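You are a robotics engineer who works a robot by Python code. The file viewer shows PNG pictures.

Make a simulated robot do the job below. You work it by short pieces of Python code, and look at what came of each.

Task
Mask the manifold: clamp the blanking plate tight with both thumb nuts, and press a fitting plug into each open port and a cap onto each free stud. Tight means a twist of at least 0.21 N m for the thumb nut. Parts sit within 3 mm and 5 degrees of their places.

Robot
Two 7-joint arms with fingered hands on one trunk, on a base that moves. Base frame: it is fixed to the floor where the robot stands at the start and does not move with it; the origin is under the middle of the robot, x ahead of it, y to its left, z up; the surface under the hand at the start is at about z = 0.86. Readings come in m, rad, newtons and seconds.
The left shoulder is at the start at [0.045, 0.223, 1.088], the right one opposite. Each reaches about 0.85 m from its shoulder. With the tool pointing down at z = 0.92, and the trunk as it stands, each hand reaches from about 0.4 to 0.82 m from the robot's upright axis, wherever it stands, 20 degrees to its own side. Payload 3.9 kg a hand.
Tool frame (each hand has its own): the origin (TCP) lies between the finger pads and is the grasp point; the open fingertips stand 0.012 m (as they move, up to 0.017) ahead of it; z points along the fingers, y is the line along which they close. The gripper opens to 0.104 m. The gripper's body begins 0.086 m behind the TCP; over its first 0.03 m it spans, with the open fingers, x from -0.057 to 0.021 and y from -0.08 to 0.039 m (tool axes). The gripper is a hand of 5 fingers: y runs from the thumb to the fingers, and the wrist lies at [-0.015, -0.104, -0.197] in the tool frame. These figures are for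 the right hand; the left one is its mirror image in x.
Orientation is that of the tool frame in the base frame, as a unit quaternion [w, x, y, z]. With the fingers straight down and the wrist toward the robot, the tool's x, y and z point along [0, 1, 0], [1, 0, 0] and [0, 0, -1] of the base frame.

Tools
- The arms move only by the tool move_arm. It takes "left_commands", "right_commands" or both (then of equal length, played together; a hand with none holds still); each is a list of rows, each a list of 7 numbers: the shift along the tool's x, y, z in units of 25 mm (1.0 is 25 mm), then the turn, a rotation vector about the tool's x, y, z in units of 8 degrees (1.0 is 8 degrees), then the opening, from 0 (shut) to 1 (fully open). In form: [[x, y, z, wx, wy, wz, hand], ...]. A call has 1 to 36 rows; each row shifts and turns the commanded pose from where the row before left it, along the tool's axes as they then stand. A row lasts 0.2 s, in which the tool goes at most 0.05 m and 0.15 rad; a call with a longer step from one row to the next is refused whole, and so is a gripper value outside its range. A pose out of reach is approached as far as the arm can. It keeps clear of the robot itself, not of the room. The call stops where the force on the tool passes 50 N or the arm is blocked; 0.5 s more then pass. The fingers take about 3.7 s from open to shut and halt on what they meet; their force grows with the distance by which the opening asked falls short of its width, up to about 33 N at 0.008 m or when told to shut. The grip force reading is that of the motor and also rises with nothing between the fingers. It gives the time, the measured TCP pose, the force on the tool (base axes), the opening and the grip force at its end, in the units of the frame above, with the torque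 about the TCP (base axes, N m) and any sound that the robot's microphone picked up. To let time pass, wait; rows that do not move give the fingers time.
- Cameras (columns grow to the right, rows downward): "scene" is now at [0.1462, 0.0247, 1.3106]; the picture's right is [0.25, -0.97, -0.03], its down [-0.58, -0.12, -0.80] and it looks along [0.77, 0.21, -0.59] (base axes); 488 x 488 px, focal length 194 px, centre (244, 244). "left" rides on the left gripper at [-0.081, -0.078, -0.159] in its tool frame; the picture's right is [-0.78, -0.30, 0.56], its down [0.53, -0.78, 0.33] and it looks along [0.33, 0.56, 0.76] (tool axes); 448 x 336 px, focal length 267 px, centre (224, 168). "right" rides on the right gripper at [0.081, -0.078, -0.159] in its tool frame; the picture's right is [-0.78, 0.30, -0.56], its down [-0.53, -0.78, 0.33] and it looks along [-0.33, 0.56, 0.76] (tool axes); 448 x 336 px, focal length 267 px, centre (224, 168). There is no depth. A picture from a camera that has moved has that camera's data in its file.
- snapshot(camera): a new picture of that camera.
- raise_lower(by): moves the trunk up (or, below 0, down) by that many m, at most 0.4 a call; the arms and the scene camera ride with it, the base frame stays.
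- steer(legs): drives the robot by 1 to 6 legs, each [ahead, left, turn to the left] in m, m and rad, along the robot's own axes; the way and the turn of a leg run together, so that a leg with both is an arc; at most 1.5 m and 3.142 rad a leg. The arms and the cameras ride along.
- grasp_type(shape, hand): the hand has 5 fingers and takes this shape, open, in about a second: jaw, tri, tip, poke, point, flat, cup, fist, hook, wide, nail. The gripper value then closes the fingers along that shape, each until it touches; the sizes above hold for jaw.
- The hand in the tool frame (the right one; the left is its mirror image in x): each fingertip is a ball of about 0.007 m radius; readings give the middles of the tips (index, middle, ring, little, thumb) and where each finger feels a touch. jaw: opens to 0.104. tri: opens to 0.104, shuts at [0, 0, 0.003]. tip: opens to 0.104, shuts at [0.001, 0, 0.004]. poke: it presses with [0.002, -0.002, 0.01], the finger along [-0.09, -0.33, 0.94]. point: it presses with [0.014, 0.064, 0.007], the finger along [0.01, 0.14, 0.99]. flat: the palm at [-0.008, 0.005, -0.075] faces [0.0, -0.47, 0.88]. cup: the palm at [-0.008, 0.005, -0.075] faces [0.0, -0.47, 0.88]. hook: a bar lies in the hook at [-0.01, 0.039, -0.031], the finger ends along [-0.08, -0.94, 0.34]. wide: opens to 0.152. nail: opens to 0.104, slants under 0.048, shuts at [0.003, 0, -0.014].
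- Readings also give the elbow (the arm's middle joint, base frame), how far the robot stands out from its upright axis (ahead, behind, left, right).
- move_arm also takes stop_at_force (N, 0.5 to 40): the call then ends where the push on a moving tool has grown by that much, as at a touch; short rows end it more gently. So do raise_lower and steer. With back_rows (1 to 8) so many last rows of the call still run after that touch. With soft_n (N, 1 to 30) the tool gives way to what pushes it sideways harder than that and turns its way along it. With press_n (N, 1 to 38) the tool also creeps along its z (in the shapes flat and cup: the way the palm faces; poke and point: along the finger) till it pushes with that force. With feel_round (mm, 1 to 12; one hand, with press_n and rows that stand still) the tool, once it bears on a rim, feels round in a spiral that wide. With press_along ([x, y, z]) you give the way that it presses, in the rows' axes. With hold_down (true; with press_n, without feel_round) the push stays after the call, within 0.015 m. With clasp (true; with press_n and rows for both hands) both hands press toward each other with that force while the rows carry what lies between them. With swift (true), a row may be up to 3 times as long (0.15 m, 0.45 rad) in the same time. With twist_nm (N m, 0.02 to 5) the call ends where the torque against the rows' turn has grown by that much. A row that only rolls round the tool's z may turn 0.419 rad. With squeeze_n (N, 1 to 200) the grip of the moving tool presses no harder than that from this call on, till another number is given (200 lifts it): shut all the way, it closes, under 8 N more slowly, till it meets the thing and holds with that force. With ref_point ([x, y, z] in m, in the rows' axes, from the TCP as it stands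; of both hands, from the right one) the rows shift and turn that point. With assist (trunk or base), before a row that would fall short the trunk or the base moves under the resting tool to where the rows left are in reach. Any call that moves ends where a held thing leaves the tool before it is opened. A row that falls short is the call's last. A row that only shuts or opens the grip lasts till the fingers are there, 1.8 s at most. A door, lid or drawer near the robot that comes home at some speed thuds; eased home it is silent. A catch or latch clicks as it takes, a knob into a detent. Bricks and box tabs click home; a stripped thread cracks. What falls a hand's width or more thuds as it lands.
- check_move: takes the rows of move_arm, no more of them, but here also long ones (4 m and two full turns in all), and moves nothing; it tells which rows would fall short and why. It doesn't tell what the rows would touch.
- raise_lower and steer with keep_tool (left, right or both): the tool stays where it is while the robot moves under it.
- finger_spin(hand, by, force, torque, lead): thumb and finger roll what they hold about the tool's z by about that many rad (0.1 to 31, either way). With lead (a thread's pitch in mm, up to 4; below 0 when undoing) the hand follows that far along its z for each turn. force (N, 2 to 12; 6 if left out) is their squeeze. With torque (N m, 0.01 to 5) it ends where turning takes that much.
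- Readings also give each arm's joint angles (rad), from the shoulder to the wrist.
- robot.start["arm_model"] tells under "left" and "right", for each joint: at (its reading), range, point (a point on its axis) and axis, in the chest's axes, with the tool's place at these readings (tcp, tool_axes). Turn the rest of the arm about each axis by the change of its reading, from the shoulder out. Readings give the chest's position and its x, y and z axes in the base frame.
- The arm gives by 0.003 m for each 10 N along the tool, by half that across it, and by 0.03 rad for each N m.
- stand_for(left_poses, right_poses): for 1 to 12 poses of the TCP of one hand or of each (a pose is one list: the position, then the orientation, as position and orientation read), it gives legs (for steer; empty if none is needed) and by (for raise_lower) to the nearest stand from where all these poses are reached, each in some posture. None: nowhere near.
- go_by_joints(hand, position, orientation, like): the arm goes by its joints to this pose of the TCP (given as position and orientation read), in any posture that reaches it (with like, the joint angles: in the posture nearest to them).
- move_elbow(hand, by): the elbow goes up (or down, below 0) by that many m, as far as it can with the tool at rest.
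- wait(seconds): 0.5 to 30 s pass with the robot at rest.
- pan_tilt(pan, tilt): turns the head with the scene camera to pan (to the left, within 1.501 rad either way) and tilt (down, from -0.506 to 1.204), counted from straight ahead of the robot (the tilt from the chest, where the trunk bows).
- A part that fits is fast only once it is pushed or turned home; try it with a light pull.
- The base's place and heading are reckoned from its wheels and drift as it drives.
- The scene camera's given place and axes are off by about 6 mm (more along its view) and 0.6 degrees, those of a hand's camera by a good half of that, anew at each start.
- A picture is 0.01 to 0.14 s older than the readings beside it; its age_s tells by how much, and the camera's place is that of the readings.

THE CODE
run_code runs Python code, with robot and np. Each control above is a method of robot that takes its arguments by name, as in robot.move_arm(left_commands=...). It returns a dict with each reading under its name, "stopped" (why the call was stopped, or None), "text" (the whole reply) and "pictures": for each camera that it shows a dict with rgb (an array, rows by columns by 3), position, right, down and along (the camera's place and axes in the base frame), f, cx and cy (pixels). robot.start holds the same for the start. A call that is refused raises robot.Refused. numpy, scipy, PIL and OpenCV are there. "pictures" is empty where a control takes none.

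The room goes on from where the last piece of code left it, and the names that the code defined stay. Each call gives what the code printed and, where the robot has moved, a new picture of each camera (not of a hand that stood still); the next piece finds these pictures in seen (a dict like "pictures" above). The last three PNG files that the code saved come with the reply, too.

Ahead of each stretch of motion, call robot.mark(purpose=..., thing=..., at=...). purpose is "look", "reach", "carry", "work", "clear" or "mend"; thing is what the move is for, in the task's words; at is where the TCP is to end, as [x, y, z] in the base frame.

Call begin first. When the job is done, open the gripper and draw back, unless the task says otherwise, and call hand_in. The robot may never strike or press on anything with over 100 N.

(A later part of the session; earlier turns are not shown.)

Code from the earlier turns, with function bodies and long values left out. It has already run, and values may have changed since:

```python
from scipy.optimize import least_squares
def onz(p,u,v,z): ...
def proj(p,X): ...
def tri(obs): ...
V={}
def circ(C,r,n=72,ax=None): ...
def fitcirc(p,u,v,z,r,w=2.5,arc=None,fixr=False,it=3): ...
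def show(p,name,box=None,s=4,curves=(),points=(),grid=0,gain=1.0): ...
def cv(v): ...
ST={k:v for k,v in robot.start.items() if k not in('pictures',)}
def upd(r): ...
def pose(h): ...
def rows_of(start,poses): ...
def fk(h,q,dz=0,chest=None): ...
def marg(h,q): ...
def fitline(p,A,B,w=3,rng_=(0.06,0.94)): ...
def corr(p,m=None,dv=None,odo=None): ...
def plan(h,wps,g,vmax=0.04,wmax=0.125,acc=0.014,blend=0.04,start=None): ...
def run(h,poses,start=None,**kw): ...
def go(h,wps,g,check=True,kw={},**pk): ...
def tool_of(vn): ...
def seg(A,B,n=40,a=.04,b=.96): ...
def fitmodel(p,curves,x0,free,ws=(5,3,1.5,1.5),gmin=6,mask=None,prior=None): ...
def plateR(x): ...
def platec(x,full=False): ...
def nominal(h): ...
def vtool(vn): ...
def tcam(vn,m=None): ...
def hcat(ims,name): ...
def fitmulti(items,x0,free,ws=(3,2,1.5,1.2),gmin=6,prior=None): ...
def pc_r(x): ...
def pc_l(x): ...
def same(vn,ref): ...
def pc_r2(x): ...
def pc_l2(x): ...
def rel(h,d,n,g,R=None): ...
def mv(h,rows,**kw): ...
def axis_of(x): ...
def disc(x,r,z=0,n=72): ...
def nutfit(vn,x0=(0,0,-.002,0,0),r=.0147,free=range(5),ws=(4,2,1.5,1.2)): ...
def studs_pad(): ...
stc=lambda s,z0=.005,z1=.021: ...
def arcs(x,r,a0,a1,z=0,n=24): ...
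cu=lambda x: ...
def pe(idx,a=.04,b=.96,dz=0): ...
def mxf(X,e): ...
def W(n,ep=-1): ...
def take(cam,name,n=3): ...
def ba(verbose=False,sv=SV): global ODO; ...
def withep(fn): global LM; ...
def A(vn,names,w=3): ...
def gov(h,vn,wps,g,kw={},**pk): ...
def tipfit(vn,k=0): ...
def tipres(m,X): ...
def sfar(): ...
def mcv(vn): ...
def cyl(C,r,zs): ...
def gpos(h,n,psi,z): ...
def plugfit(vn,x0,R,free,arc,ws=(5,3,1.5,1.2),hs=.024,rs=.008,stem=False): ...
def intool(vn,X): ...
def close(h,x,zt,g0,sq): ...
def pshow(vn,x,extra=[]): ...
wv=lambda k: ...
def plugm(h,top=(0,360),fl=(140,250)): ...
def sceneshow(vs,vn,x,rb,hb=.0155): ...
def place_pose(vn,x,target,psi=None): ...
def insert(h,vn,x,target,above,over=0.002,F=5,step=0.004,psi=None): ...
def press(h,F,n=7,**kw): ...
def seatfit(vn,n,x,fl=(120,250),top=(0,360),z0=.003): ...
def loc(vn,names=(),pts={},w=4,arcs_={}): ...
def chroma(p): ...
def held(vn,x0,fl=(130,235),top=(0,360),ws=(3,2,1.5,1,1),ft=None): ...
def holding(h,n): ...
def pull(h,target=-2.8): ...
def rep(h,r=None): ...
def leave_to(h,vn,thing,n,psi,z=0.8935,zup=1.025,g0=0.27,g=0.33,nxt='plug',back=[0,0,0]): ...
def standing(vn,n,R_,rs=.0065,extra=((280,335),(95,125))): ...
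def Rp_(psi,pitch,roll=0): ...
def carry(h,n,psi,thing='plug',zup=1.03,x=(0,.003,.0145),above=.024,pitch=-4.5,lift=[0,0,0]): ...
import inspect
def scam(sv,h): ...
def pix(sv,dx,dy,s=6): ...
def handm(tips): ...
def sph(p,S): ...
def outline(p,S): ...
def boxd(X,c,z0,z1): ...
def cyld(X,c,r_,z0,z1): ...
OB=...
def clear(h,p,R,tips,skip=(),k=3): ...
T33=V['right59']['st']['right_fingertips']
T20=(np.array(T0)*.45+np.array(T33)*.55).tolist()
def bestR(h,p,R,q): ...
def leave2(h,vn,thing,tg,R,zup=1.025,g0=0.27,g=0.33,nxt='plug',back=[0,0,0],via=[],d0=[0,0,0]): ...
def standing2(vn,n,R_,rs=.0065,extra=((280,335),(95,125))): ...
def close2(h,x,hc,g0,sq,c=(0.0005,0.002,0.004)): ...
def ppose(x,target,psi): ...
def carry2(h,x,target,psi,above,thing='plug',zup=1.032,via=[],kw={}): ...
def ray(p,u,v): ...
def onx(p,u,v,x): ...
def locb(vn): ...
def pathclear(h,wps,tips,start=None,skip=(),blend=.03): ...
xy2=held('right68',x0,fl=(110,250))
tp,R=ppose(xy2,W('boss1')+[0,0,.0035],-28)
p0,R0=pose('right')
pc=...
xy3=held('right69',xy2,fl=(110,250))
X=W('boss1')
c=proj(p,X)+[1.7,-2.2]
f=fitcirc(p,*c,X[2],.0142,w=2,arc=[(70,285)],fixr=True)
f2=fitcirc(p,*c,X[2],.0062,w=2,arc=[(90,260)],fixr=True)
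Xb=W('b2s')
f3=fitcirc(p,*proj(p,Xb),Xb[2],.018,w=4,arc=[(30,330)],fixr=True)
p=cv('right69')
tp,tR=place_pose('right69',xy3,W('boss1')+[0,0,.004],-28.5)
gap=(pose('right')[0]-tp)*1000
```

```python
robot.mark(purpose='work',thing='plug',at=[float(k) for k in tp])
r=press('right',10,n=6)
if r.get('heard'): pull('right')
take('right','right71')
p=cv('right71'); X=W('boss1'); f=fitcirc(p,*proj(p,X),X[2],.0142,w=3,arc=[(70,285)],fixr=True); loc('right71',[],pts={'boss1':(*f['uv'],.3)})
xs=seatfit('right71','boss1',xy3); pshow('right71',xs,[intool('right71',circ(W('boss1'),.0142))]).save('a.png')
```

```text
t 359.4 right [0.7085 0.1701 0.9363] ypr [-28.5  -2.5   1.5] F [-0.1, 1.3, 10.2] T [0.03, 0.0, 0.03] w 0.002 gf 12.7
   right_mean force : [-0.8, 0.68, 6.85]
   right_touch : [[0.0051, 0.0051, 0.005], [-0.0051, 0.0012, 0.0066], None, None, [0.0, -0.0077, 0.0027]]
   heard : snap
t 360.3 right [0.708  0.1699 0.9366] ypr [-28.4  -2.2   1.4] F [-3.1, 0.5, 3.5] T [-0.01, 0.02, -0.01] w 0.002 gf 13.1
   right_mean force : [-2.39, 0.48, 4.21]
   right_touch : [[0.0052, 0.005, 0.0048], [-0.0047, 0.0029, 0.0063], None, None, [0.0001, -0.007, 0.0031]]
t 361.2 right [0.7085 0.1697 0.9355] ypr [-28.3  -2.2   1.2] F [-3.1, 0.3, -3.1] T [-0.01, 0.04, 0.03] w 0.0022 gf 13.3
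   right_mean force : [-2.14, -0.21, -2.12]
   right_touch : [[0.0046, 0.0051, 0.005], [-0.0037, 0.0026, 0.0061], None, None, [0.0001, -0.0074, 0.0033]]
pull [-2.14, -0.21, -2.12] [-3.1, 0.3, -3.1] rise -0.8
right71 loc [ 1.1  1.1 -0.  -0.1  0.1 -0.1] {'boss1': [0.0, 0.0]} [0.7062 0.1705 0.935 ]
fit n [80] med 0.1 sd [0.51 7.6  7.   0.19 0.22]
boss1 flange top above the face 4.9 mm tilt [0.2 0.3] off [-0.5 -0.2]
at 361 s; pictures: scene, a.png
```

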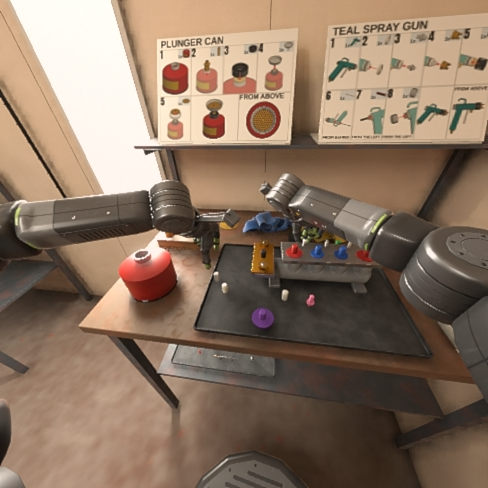

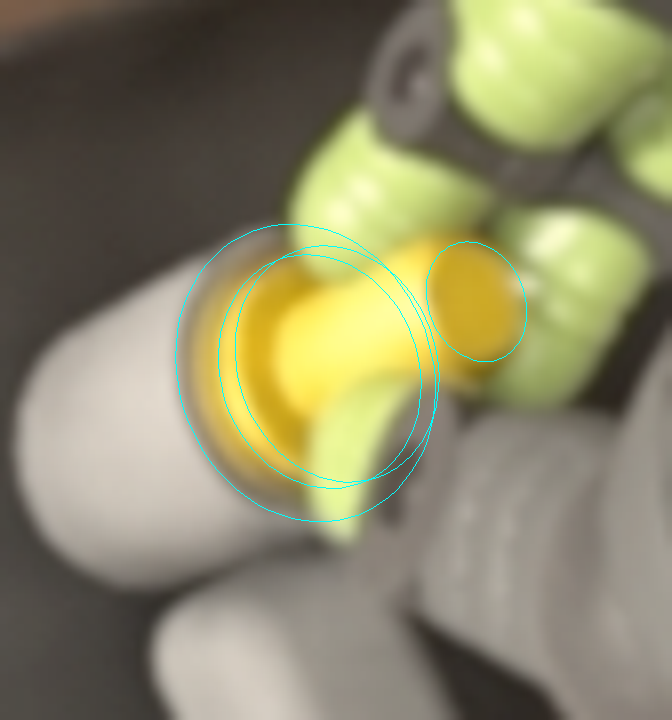

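```python
take('left','left71')
loc('right59',['purplef'],arcs_={}) 
ims=[]
for k,n in [('right59','cap3'),('right62','cap3'),('left71','cap1'),('left71','cap2')]:
    p=cv(k); X=W(n); c=proj(p,X-[0,0,.012]); ims.append(show(p,None,(c[0]-26,c[1]-26,c[0]+26,c[1]+26),8,[proj(p,circ(X,.008)),proj(p,circ(X-[0,0,.0255],.008))],grid=10,gain=.7))
hcat(ims,'a.png'); show(cv('left71'),'b.png',None,2)
for a in (-30,-15,0,10,20,35):
    R=Rp_(a,0,0); tg=np.r_[W('cap3')[:2],.880]-R.apply([.0005,.002,.004]); print(a,clear('right',tg,R,T33,skip=['cap3']))
```

```text
right59 loc [-0.6  0.2 -0.1 -0.  -0.1 -0. ] {'purplef': [-0.0, 0.0]} [0.4838 0.0998 0.8937]
-30 [(12.9, 'face', 'i2'), (21.9, 'pad', 'th3'), (29.4, 'pinkf', 'l2')]
-15 [(8.4, 'face', 'i2'), (22.5, 'pinkf', 'l2'), (28.4, 'pad', 'th3')]
0 [(6.2, 'face', 'i2'), (19.5, 'pinkf', 'l2'), (22.4, 'pad', 'i3')]
10 [(6.0, 'face', 'i2'), (17.5, 'pad', 'i3'), (20.1, 'pinkf', 'l2')]
20 [(6.9, 'face', 'i2'), (12.4, 'pad', 'i3'), (22.4, 'pinkf', 'l2')]
35 [(5.2, 'pad', 'i3'), (6.4, 'face', 'm2'), (21.3, 'nutn', 'i3')]
at 361 s; pictures: a.png, b.png
```

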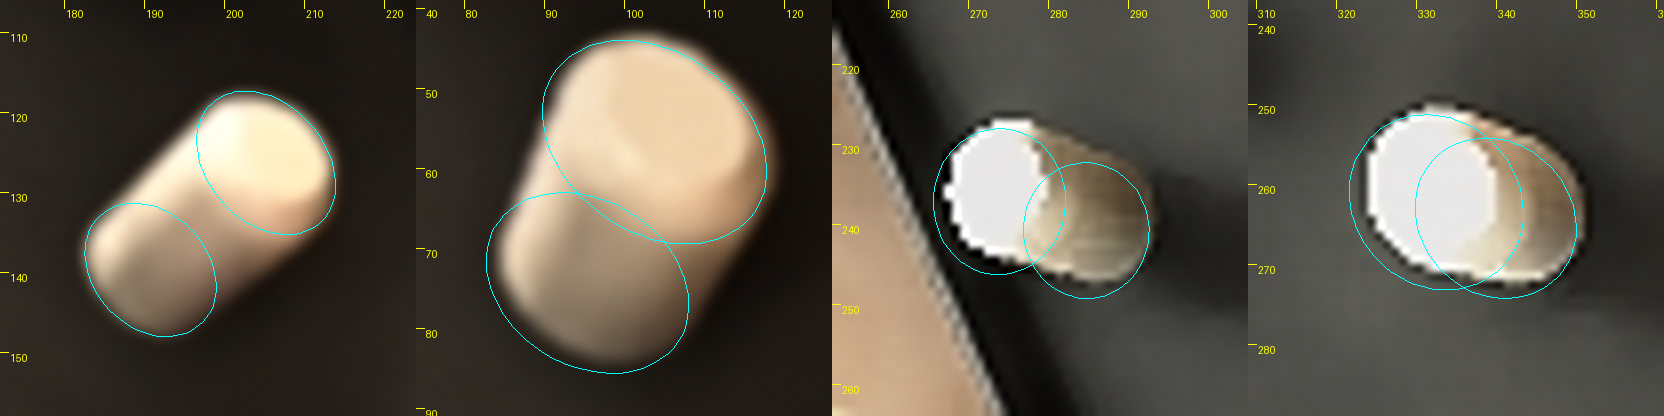

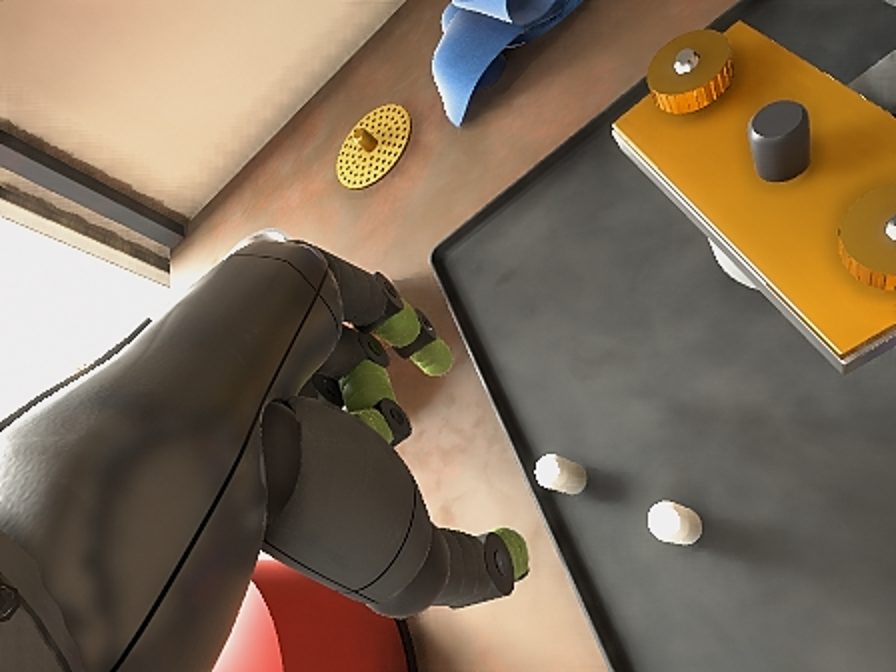

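```python
take('scene','scene71',5)
ps=cv('scene71'); show(ps,'a.png',(105,230,255,340),8,grid=10,gain=1.4)
pl=cv('left71')
for z in (.868,.872,.876):
    A_,B_=onz(pl,217,131,z),onz(pl,305,335,z); d=(B_-A_)[:2]; d/=np.linalg.norm(d); print(z,A_,B_,np.cross(np.r_[d,0],W('cap1')-A_)[2])
def capm(t,top=(0,360),bot=70,sides=((.004,.026),(.004,.026))):
    """x: top centre, tilt, R, flat radius, H"""
    def f(x):
        A=axis_of(x); c=A.inv().apply(np.array(t['position'])-x[:3]); az=np.degrees(np.arctan2(c[1],c[0])); o=[]
        if top: o.append(arcs(x,x[6],az+top[0],az+top[1],0,30))
        b=bot if isinstance(bot,tuple) else (-bot,bot)
        if bot: o.append(arcs(x,x[5],az+b[0],az+b[1],x[7],30))
        da=np.degrees(np.arccos(x[5]/np.hypot(c[0],c[1])))
        for s,rg in zip((-1,1),sides):
            if rg: a=np.radians(az+s*da); o.append(x[:3]+A.apply(np.c_[np.full(14,x[5]*np.cos(a)),np.full(14,x[5]*np.sin(a)),np.linspace(*rg,14)]))
        return o
    return f
ims=[]
for vn in ['right59','right62','right63']:
    s0=vtool(vn); a=s0[1].inv().apply([0,0,-1.]); X=W('cap3'); t=tcam(vn)
    tox=lambda y:np.r_[intool(vn,np.array([X[0]+y[0],X[1]+y[1],.863+y[4]])),-a[1],a[0],y[2],y[3],y[4]]
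    y=fitmulti([(t,lambda y:capm(t)(tox(y)))],[0,0,.0077,.0053,.026],range(5),ws=(2.5,2,1.2,1),gmin=2); print(vn,np.round(y*1000,2))
    c=proj(t,intool(vn,X-[0,0,.012])); ims.append(show(t,None,(c[0]-26,c[1]-26,c[0]+26,c[1]+26),8,[proj(t,k) for k in capm(t)(tox(y))],gain=.7))
hcat(ims,'b.png')
for a in (0,-10,-20):
    R=Rp_(a,-4,0); tg=np.r_[W('cap1')[:2],.884]; q,e=bestR('left',tg,R,ST['left_joint angles']); print(a,np.round(q,2),e,fk('left',q)[2][[3,5,6]])
```

```text
0.868 [0.6482 0.4394 0.868 ] [0.4216 0.3524 0.868 ] 0.017453670738807374
0.872 [0.6451 0.4366 0.872 ] [0.4222 0.351  0.872 ] 0.015940291377311767
0.876 [0.642  0.4338 0.876 ] [0.4227 0.3496 0.876 ] 0.014426912015816147
fit n [87] med 0.08 sd [0.15 0.06 0.08 0.13 0.23]
right59 [-0.04 -0.06  7.88  6.31 27.4 ]
fit n [88] med 0.09 sd [0.1  0.04 0.05 0.06 0.23]
right62 [ 1.38 -0.17  7.86  7.9  24.42]
fit n [87] med 0.07 sd [0.1  0.04 0.06 0.06 0.23]
right63 [ 0.39 -1.89  7.84  7.85 24.76]
0 [ 1.35  1.07 -1.2   2.06  0.98 -1.16  0.77] 2.6369533858717466e-07 [[0.1381 0.5558 1.0346]
 [0.3806 0.3783 1.0735]
 [0.4167 0.3783 1.032 ]]
-10 [ 1.28  1.08 -1.11  2.01  1.11 -1.1   0.5 ] 3.106830064917228e-07 [[0.1307 0.5563 1.026 ]
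 [0.385  0.3986 1.0735]
 [0.4205 0.3923 1.032 ]]
-20 [ 1.28  1.09 -1.1   1.95  1.28 -1.03  0.23] 3.418325790869779e-07 [[0.1279 0.5574 1.0277]
 [0.3928 0.4178 1.0735]
 [0.4267 0.4054 1.032 ]]
at 361 s; pictures: a.png, b.png
```

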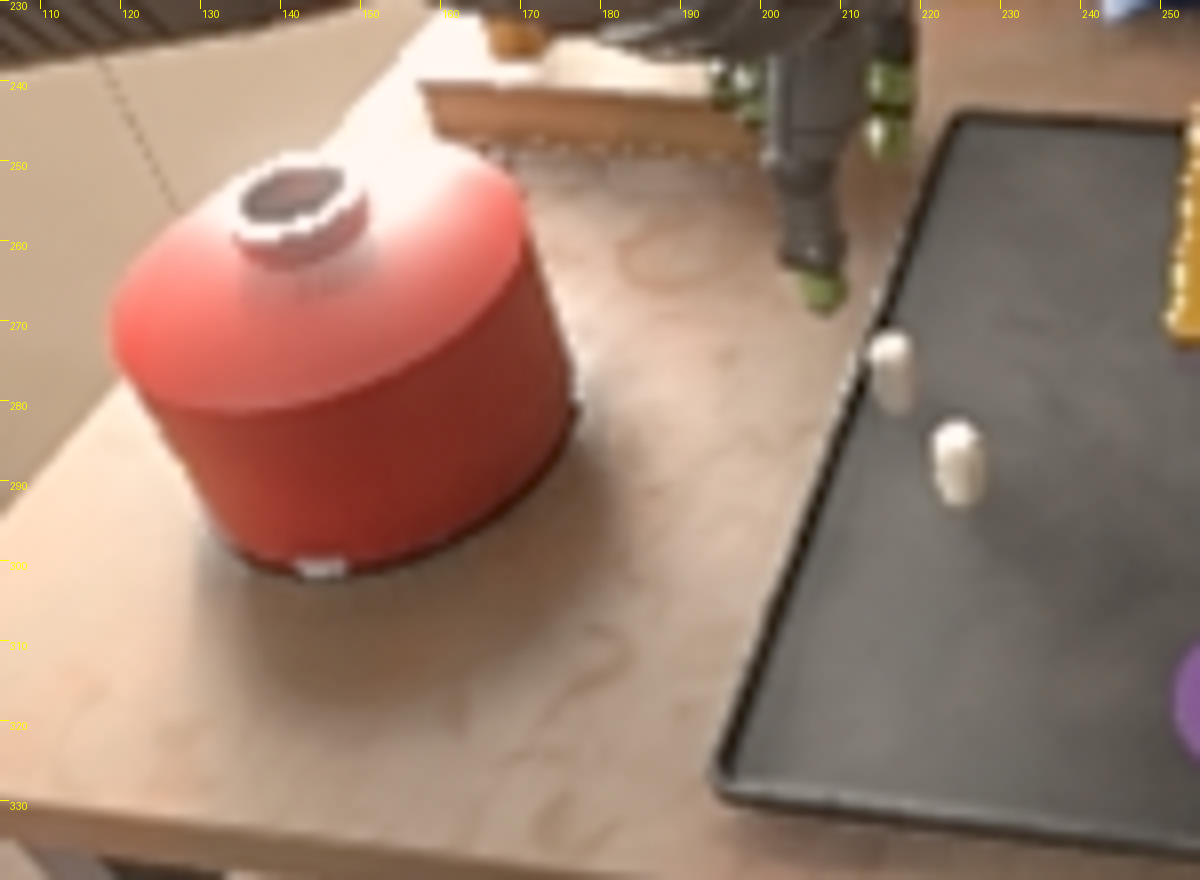

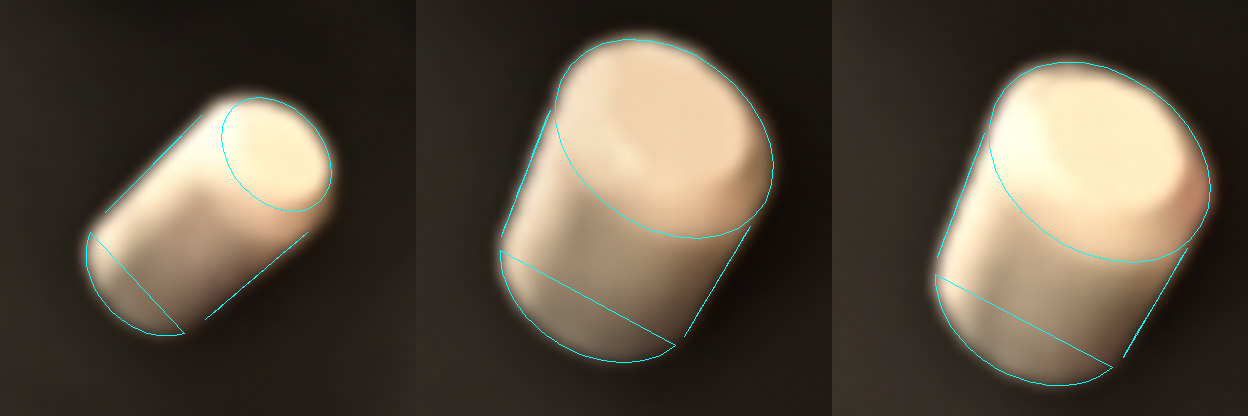

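```python
print(tri([(ps,223.8,244.0),(pl,216.0,128.5)]))
for z in (.866,.87,.874,.878):
    a1,a2=onz(ps,223.0,245,z),onz(ps,193.8,326.5,z); d=(a2-a1)[:2]; d/=np.linalg.norm(d); print(z,np.cross(np.r_[d,0],W('cap1')-a1)[2])
Q=np.array([onz(ps,u,v,.86) for u,v in [(133,297),(145,302),(160,299),(171,291),(177,281)]]); s=least_squares(lambda x:np.linalg.norm(Q[:,:2]-x[:2],axis=1)-x[2],[.43,.5,.06]); C=s.x; print('can',C)
for z in (.94,.96,.97,.98): print(z,onz(ps,141.7,254.5,z))
OB['can']=lambda X:cyld(X,C,C[2],.86,.975)
RL=Rp_(-15,-3,0); tgL=np.r_[W('cap1')[:2],.882]-RL.apply([-.0005,.0015,.004])
RR_=Rp_(20,-4,0); tgR=np.r_[W('cap3')[:2],.881]-RR_.apply([.0005,.002,.004])
print(clear('left',tgL,RL,T33,skip=['cap1']),clear('right',tgR,RR_,T33,skip=['cap3']))
OB['yellow']=lambda X:np.minimum(cyld(X,W('boss1'),.007,.9,.942),cyld(X,W('boss1'),.0143,.87,.918))
p0,R0=pose('right'); wr=[(np.r_[p0[:2],1.015]+[.003,.002,0],R0),(np.r_[tgR[:2],1.015]-[.012,.004,0],RR_),(tgR,RR_)]
print(pathclear('right',wr,T33,skip=['yellow','cap3'])[:9])
PR=plan('right',wr,.3,acc=.009,vmax=.036,blend=.03); print(len(PR))
PL=plan('left',[(tgL+[0,0,.03],RL),(tgL,RL)],.3,acc=.003,vmax=.008,wmax=.07); print(len(PL))
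camp=lambda h,p_,R_:p_+R_.apply([.085 if h=='right' else -.085,-.084,-.167])
n=max(len(PR),len(PL)); print([round(float(np.linalg.norm(camp('right',*PR[min(i,len(PR)-1)][:2])-camp('left',*PL[min(i,len(PL)-1)][:2]))),3) for i in range(n)])
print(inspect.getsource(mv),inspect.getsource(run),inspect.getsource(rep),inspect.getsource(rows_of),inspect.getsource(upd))
```

```text
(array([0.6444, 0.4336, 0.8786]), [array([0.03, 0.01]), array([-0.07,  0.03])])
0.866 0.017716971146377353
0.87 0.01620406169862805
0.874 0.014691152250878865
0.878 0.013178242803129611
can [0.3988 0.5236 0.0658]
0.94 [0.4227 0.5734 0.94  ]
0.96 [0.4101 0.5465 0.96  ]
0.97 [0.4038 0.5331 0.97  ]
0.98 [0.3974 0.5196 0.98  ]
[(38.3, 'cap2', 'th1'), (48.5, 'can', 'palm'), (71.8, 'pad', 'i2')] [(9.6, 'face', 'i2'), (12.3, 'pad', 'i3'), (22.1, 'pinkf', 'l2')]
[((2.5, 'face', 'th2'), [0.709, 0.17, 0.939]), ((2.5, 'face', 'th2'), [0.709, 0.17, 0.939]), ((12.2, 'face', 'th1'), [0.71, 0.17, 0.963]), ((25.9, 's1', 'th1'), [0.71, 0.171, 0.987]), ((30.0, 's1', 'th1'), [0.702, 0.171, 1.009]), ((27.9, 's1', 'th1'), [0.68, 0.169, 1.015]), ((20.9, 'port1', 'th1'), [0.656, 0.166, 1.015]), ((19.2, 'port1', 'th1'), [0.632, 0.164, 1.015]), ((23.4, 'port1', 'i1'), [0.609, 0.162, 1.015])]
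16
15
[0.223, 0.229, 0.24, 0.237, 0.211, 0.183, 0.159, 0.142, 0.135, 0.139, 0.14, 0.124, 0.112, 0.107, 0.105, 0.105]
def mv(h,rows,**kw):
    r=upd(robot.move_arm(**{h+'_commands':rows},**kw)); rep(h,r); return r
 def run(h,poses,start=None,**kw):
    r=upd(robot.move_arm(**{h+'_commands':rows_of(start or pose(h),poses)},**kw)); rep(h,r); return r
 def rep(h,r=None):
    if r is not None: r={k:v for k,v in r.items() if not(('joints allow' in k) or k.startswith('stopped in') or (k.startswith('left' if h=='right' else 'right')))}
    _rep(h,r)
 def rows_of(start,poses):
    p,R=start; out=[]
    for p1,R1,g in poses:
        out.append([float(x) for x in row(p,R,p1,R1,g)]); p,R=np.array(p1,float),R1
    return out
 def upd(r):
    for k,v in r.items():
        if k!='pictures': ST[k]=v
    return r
at 361 s; pictures: none, as the robot has not moved
```

```python
RL=Rp_(-18,-2,0); tgL=np.r_[W('cap1')[:2],.887]-RL.apply([-.0005,.0015,.004])
RR_=Rp_(21,-4,0); tgR=np.r_[W('cap3')[:2],.882]-RR_.apply([.0005,.003,.004])
def both():
    p0,R0=pose('right'); wr=[(np.r_[p0[:2],1.015]+[.003,.002,0],R0),(np.r_[tgR[:2],1.015]-[.012,.004,0],RR_),(tgR,RR_)]
    PR=plan('right',wr,.29,acc=.009,vmax=.036,blend=.03); PR=[(a,b,.16 if i<2 else g) for i,(a,b,g) in enumerate(PR)]
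    PL=plan('left',[(tgL+[0,0,.03],RL),(tgL,RL)],.29,acc=.003,vmax=.008,wmax=.07); n=max(len(PR),len(PL))
    PR+=[PR[-1]]*(n-len(PR)); PL+=[PL[-1]]*(n-len(PL))
    return dict(left_commands=rows_of(pose('left'),PL),right_commands=rows_of(pose('right'),PR))
t_=robot.check_move(**both())['text']; print(t_[:300]); assert 'every row is in reach' in t_
robot.mark(purpose='clear',thing='plug',at=[0.711,0.172,1.015])
r=mv('right',[[0,0,0,0,0,0,.16]]); assert not any(k is not None for k in (r.get('right_touch') or []))
robot.mark(purpose='reach',thing='cap',at=[float(k) for k in tgR])
r=upd(robot.grasp_type(shape='tri',hand='left'))
r=upd(robot.move_arm(**both())); rep('right',r); rep('left',r)
take('right','right72'); take('left','left72')
```

```text
every row is in reach
left fingertips at the last pose, as now bent (base frame): [[0.532, 0.351, 0.888], [0.493, 0.372, 0.937], [0.495, 0.389, 0.946], [0.497, 0.4, 0.952], [0.459, 0.375, 0.886]]
right fingertips at the last pose, as now bent (base frame): [[0.532, 0.168, 0.882], [0.534, 0.151, 0.88
t 362.8 right [0.708  0.1699 0.9358] ypr [-28.5  -2.3   1.4] F [0.0, -0.2, 0.5] T [0.0, -0.02, -0.02] w 0.0147 gf 0.0
   right_mean force : [-0.65, -0.27, -1.14]
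t 367.4 right [0.5259 0.1558 0.885 ] ypr [20.9 -4.2 -0.2] F [0.0, 0.3, 0.1] T [-0.01, -0.02, -0.05] w 0.0263 gf 0.1
t 367.4 left [0.4964 0.3632 0.8905] ypr [-17.7  -2.1   0.2] F [-0.6, -0.7, -0.3] T [-0.02, -0.01, 0.01] w 0.0309 gf 0.1
at 367 s; pictures: scene, right, left
```

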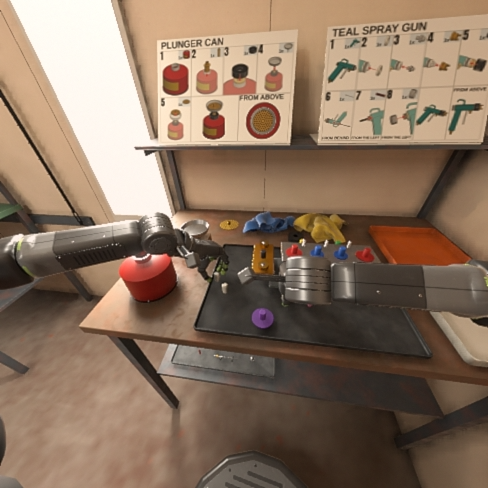

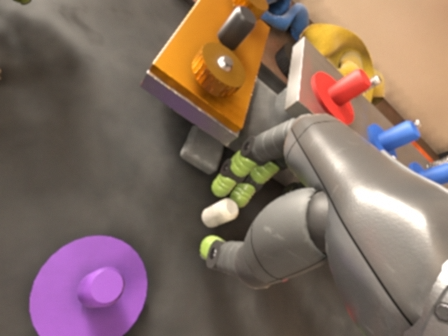

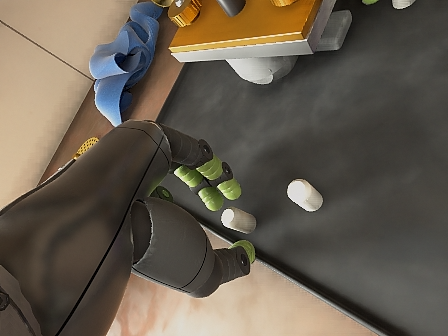

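```python
CR,CT,CH,CS=.00785,.0054,.0276,.003
def capm2(t,far=(120,240),bot=(-70,70),sides=((.004,.026),(.004,.026)),flat=None):
    """x[:3] = centre of the open end; tool z points down the cap"""
    def f(x):
        A=axis_of(x); c=A.inv().apply(np.array(t['position'])-x[:3]); az=np.degrees(np.arctan2(c[1],c[0])); o=[]
        if far: o.append(arcs(x,CR,az+far[0],az+far[1],-CH+CS,30))
        if flat: o.append(arcs(x,CT,az+flat[0],az+flat[1],-CH,30))
        if bot: o.append(arcs(x,CR,az+bot[0],az+bot[1],0,30))
        da=np.degrees(np.arccos(CR/np.hypot(c[0],c[1])))
        for s,rg in zip((-1,1),sides):
            if rg: a=np.radians(az+s*da); o.append(x[:3]+A.apply(np.c_[np.full(14,CR*np.cos(a)),np.full(14,CR*np.sin(a)),np.linspace(*rg,14)-CH]))
        return o
    return f
def cshow(vn,x,extra=[],gain=.8,s=11):
    t=tcam(vn); c=proj(t,x[:3]-[0,0,.012])
    return show(t,None,(c[0]-34,c[1]-30,c[0]+34,c[1]+34),s,[proj(t,k) for k in [disc(x,CR),disc(x,CR,-CH+CS),disc(x,CT,-CH)]+extra],gain=gain,grid=10)
def capstand(vn,n):
    s0=vtool(vn); a=s0[1].inv().apply([0,0,-1.]); X=W(n); t=tcam(vn)
    tox=lambda y:np.r_[intool(vn,np.array([X[0]+y[0],X[1]+y[1],.863])),-a[1],a[0]]
    y=fitmulti([(t,lambda y:capm2(t)(tox(y)))],[0.,0.],range(2),ws=(4,3,2,1.2,1),gmin=3); print(vn,'off map',y,'seen',tox(y)); return tox(y)
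loc('right72',['purplef'])
xc3=capstand('right72','cap3'); xc1=capstand('left72','cap1'); xc2=capstand('left72','cap2')
hcat([cshow('right72',xc3),cshow('left72',xc1)],'a.png')
```

```text
right72 loc [-1.1  0.4 -0.1 -0.1 -0.1  0. ] {'purplef': [-0.1, 0.0]} [0.524  0.1562 0.8844]
fit n [88] med 0.12 sd [0.09 0.07]
right72 off map [-0.0001 -0.0001] seen [-0.0003  0.0048  0.0218  0.0742  0.0035]
fit n [88] med 0.2 sd [0.08 0.08]
left72 off map [0.0018 0.    ] seen [ 0.0003  0.0025  0.0274  0.0362 -0.0027]
fit n [88] med 0.19 sd [0.06 0.08]
left72 off map [ 0.0014 -0.0003] seen [-0.0519 -0.0065  0.0269  0.0362 -0.0027]
at 367 s; pictures: a.png
```

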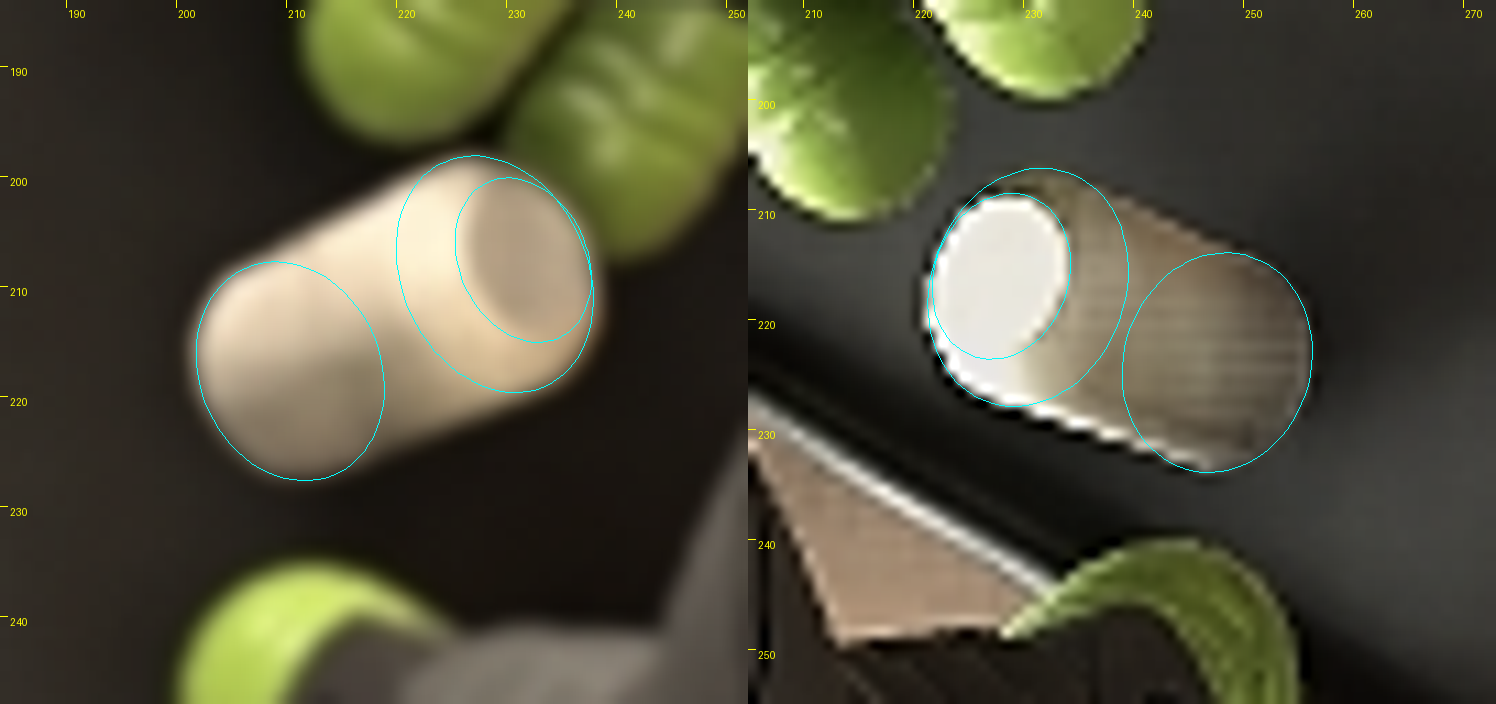

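```python
def crow(x,hc,g0,c):
    d=(x[:3]-axis_of(x).apply([0,0,hc])-np.array(c))/.025
    return [[float(d[0]),float(d[1]),float(d[2]),0,0,0,g0],[0,0,0,0,0,0,0]]
r=upd(robot.move_arm(right_commands=crow(xc3,.0165,.24,(.0005,.003,.004)),left_commands=crow(xc1,.0185,.25,(-.0005,.0015,.004)),squeeze_n=15)); rep('right',r); rep('left',r)
holding('right',3); holding('left',3)
take('right','right73'); take('left','left73')
x3=np.r_[.0005,.0015,.0205,.07,0]; x1=np.r_[-.0005,.001,.0225,.04,0]
hcat([cshow('right73',x3),cshow('left73',x1)],'a.png')
```

```text
t 369.5 right [0.5286 0.1555 0.8846] ypr [20.9 -4.2 -0.2] F [-0.2, -0.3, 0.1] T [0.03, -0.01, 0.02] w 0.0037 gf 11.0
   right_touch : [[0.0056, 0.0078, 0.0044], [-0.0058, 0.0059, 0.0046], None, None, [0.0009, -0.005, 0.003]]
t 369.5 left [0.4975 0.3625 0.8879] ypr [-17.7  -2.1   0.2] F [-0.8, -0.3, 0.4] T [-0.02, 0.02, -0.01] w 0.006 gf 15.0
   left_touch : [[-0.0069, 0.0042, 0.0041], [0.0067, 0.0039, 0.0032], None, None, [-0.0004, -0.0061, 0.0022]]
at 370 s; pictures: scene, right, left, a.png
```

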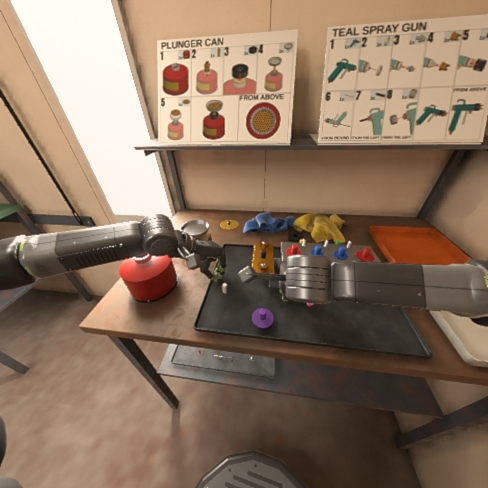

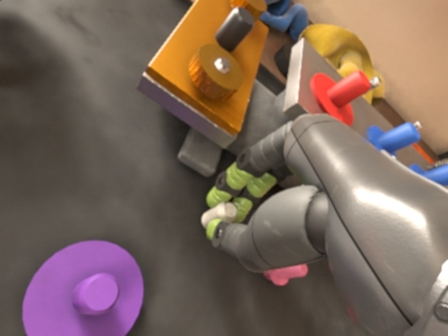

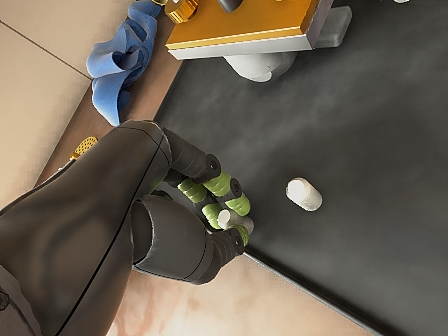

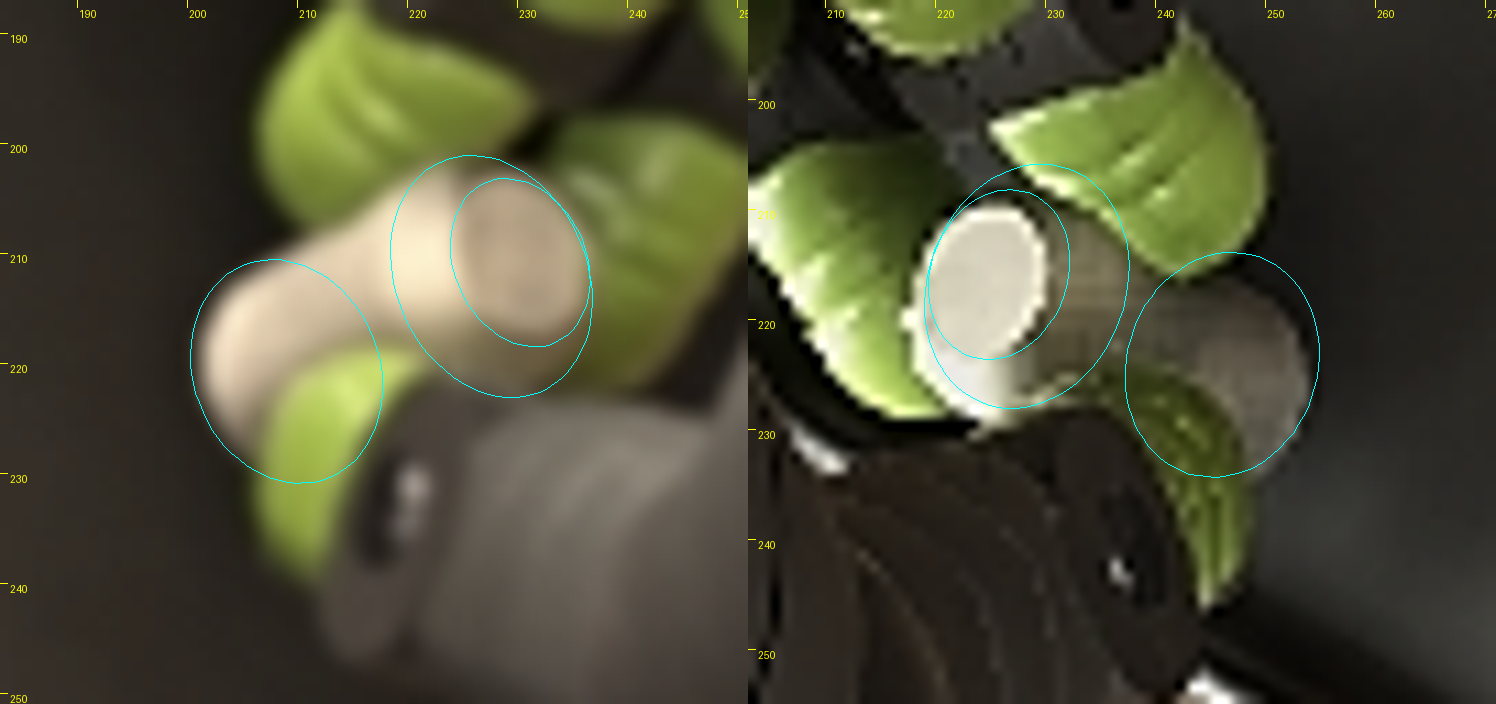

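```python
def capheld(vn,x0,bot=None,far=None,ws=(2.5,2,1.2,1)):
    t=tcam(vn); h=V[vn]['cam']; bot=bot or ((-45,85) if h=='right' else (-85,45))
    x=fitmulti([(t,capm2(t,far=far,bot=bot,sides=(None,None),flat=(0,360)))],x0,[0,1,3,4],ws=ws,gmin=3); print(vn,'held',x[:3],'tilt',np.round(np.degrees(x[3:5]),1)); return x
x3=capheld('right73',x3); x1=capheld('left73',x1+[.001,-.0005,0,0,0])
SH=.022
tp,R=ppose(x3,W('s3')+[0,0,SH],15); p0,R0=pose('right')
robot.mark(purpose='carry',thing='cap',at=[float(tp[0]),float(tp[1]),float(tp[2]-SH)])
wp=[(np.r_[p0[:2],1.032]-[.008,.003,0],R0),(np.r_[tp[:2],1.032],R),(tp+[0,0,.012],R)]
print(pathclear('right',wp,ST['right_fingertips'],skip=['cap3'])[0])
r=gov('right',None,wp,0,acc=.01,blend=.03)
take('right','right74'); take('scene','scene74'); x3b=capheld('right74',x3)
stud=lambda vn,n:[intool(vn,circ(W(n)+[0,0,z],.004)) for z in (0,SH)]
hcat([cshow('right73',x3),cshow('left73',x1)],'a.png'); cshow('right74',x3b,stud('right74','s3')).save('b.png')
```

```text
fit n [60] med 0.11 sd [0.11 0.15 8.48 9.9 ]
right73 held [-0.0007  0.0014  0.0205] tilt [ 5.9 -2.6]
fit n [60] med 0.18 sd [ 0.12  0.21 11.08  6.92]
left73 held [ 0.0012 -0.0004  0.0225] tilt [ 5.3 -0.4]
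((13.6, 'pad', 'i3'), [0.528, 0.155, 0.889])
t 373.3 right [0.7107 0.0434 1.0107] ypr [15.2 -5.7  2.3] F [0.7, 0.5, 0.6] T [-0.01, -0.03, 0.0] w 0.0054 gf 15.6
   right_touch : [[0.0062, 0.0094, 0.0033], [-0.0047, 0.0065, 0.0043], None, None, [0.0005, -0.0035, 0.0031]]
fit n [60] med 0.11 sd [0.11 0.14 7.5  8.5 ]
right74 held [0.0002 0.0029 0.0205] tilt [ 7.2 -0.1]
at 373 s; pictures: scene, right, a.png, b.png
```

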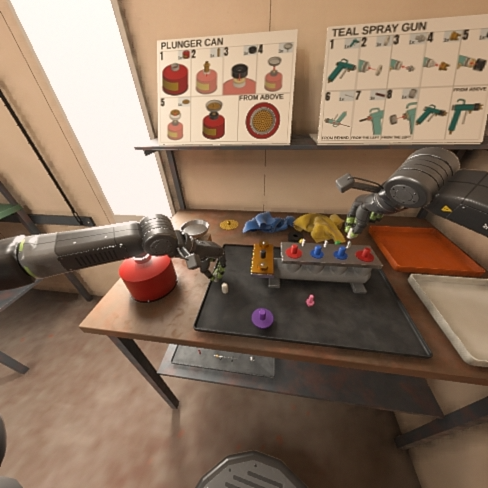

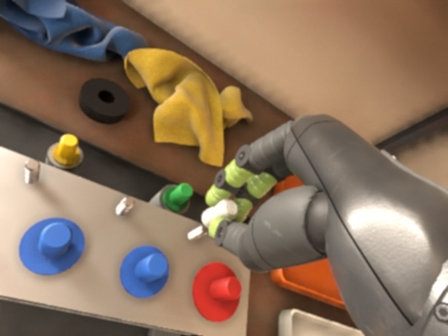

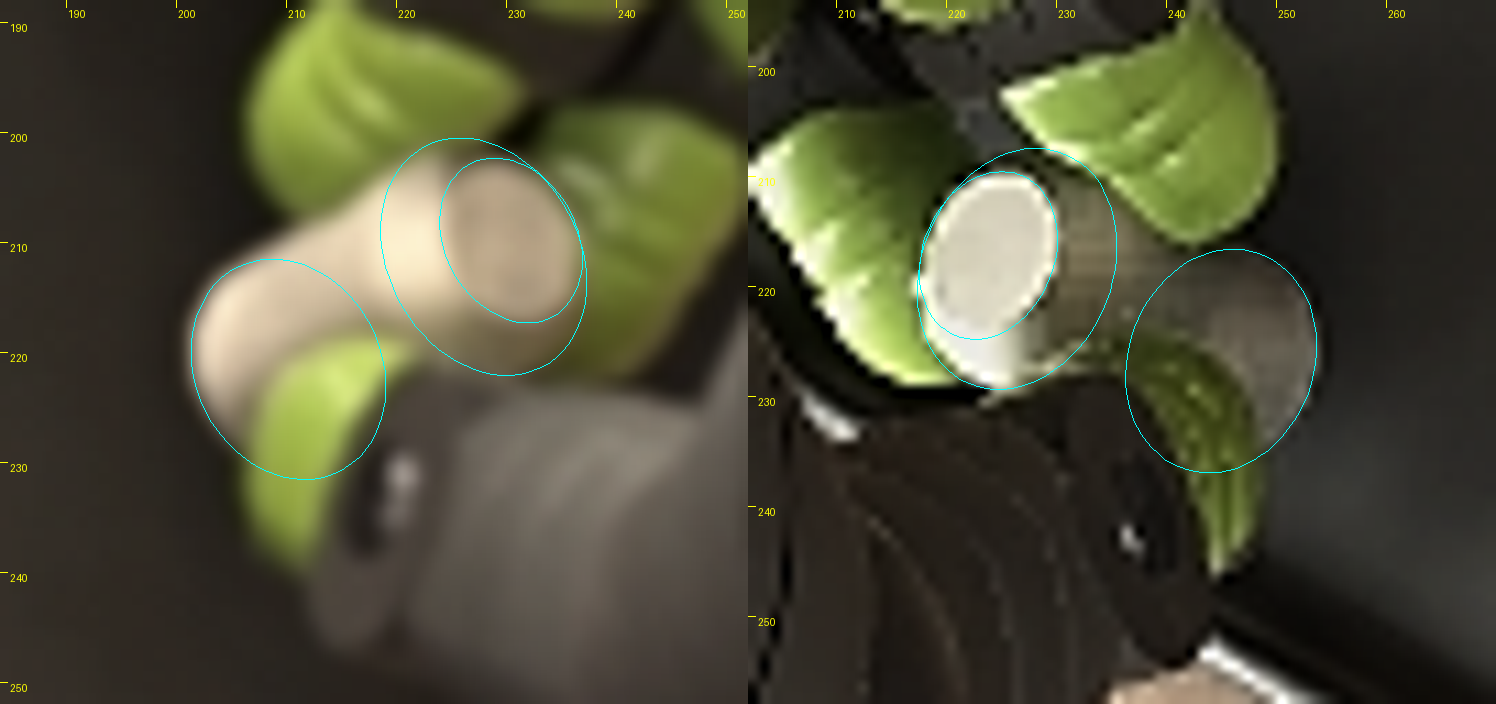

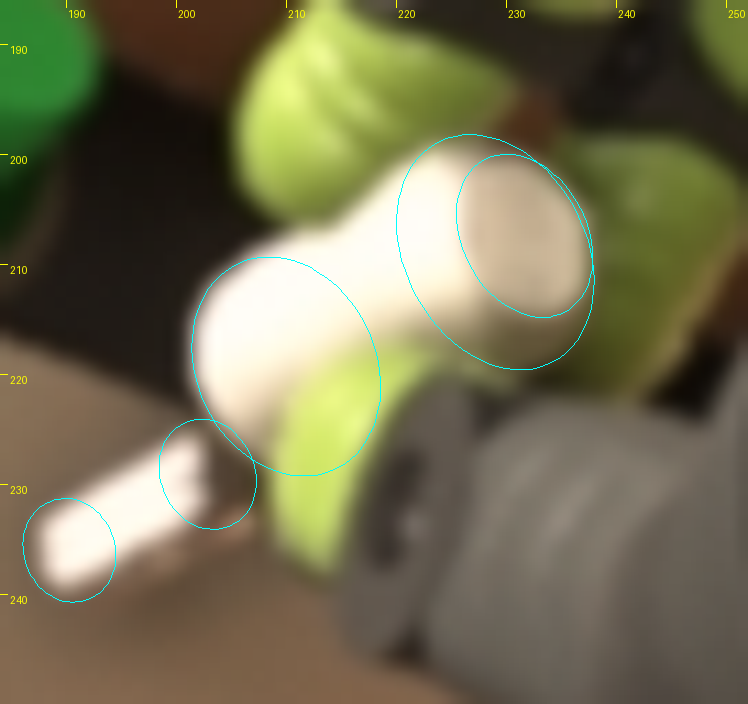

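```python
loc('right74',['b2s','b3s','r4s'])
rows=[]
for vn in ['right74','right60','right61']:
    p=cv(vn); ims=[]
    for n in ['s1','s2','s3']:
        c=proj(p,W(n)+[0,0,.011]); ims.append(show(p,None,(int(c[0])-22,int(c[1])-22,int(c[0])+22,int(c[1])+22),11,[proj(p,circ(W(n)+[0,0,z],.004)) for z in (0,SH)],grid=10))
    hcat(ims,vn+'.png')
```

```text
right74 loc [-0.8 -1.1 -1.5  0.1 -0.2 -0.7] {'b2s': [-0.4, 0.2], 'b3s': [-0.0, -0.2], 'r4s': [0.5, -0.0]} [0.7081 0.0444 1.0119]
at 373 s; pictures: right74.png, right60.png, right61.png
```

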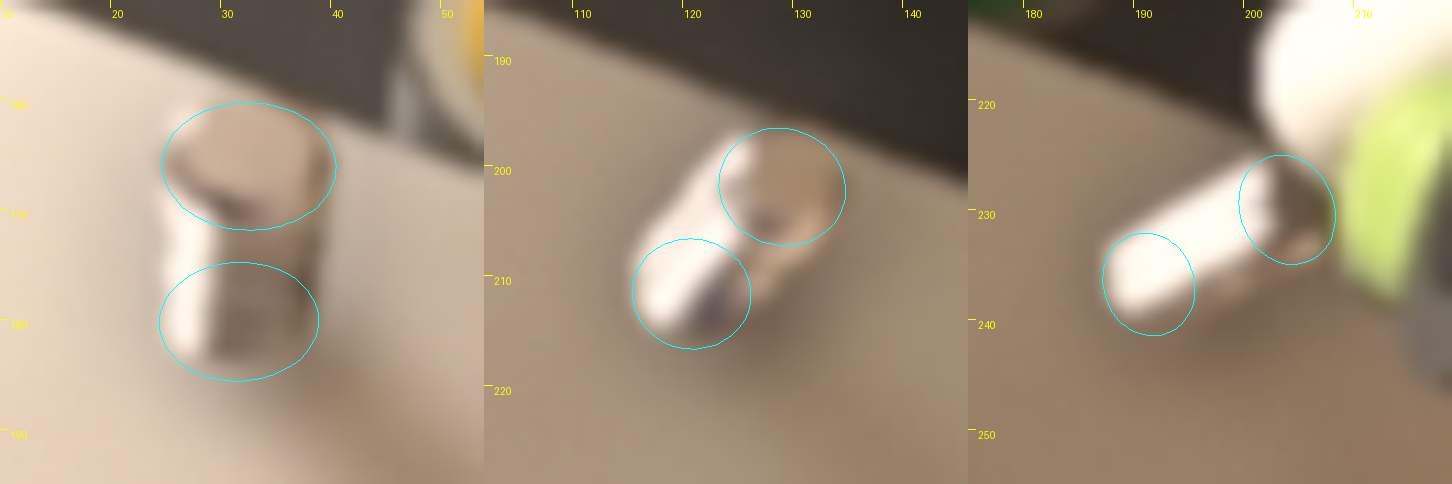

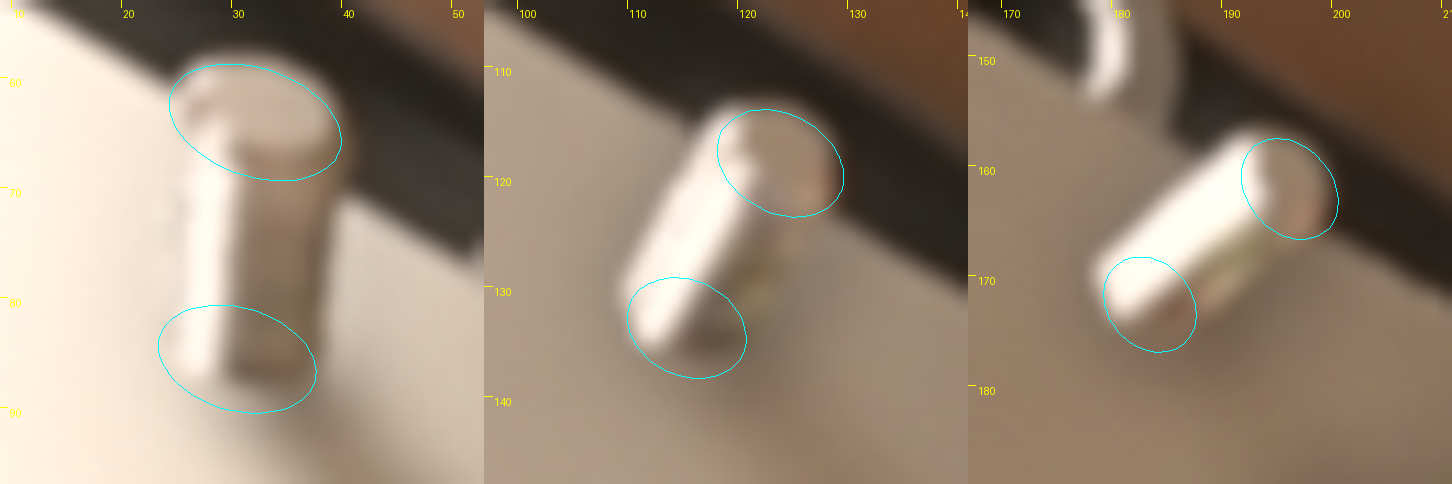

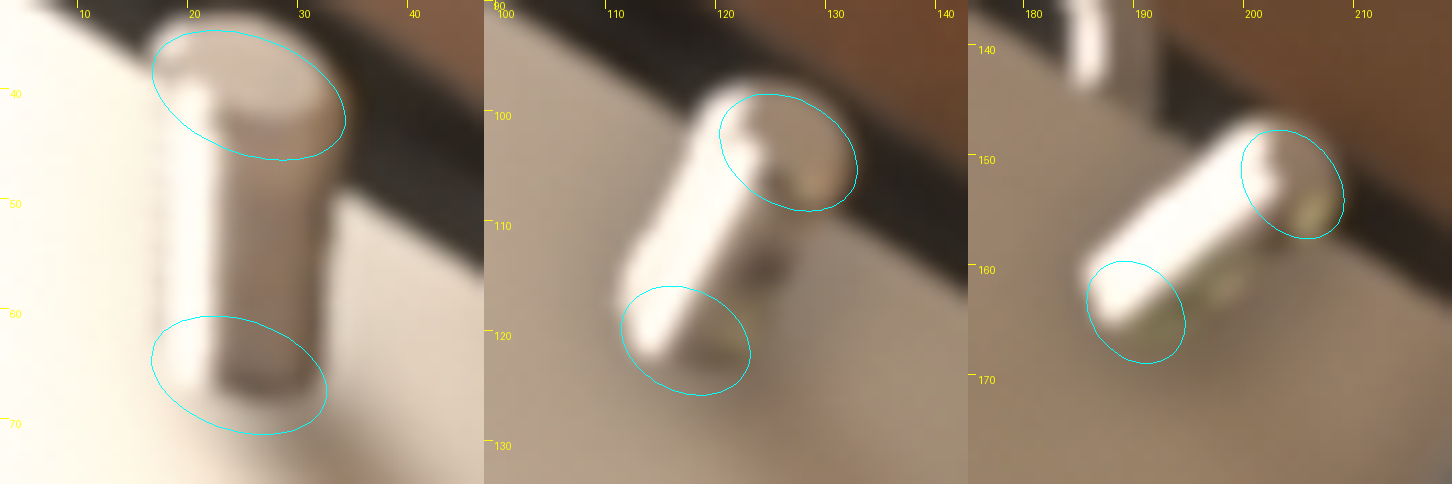

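```python
T3=W('s3')+[.0002,.0002,.0005]
tp,tR=place_pose('right74',x3b,T3)
r=insert('right','right74',x3b,T3,0.028,over=.001,F=4)
gap=(pose('right')[0]-tp)*1000; print('gap',gap); take('right','right75'); loc('right75',['b2s','b3s','r4s']); x3c=capheld('right75',x3b); cshow('right75',x3c,stud('right75','s3')).save('a.png')
```

```text
seated TCP [0.7049 0.0409 0.9772]
t 375.6 right [0.7054 0.0393 0.9786] ypr [15.3 -7.2  0.3] F [0.2, -0.2, 3.7] T [0.02, 0.0, 0.0] w 0.0053 gf 15.7
   right_touch : [[0.0061, 0.0092, 0.0043], [-0.0052, 0.0068, 0.004], None, None, [0.0012, -0.0033, 0.0025]]
gap [ 0.4967 -1.5983  1.4404]
right75 loc [-0.3 -0.8 -1.9  0.2 -0.1 -1.8] {'b2s': [-0.5, 0.5], 'b3s': [-0.1, -0.2], 'r4s': [1.0, -0.3]} [0.7041 0.0408 0.9795]
fit n [60] med 0.11 sd [0.1  0.17 9.68 7.85]
right75 held [-0.0003  0.0036  0.0205] tilt [ 7.8 -0.6]
at 376 s; pictures: scene, right, a.png
```

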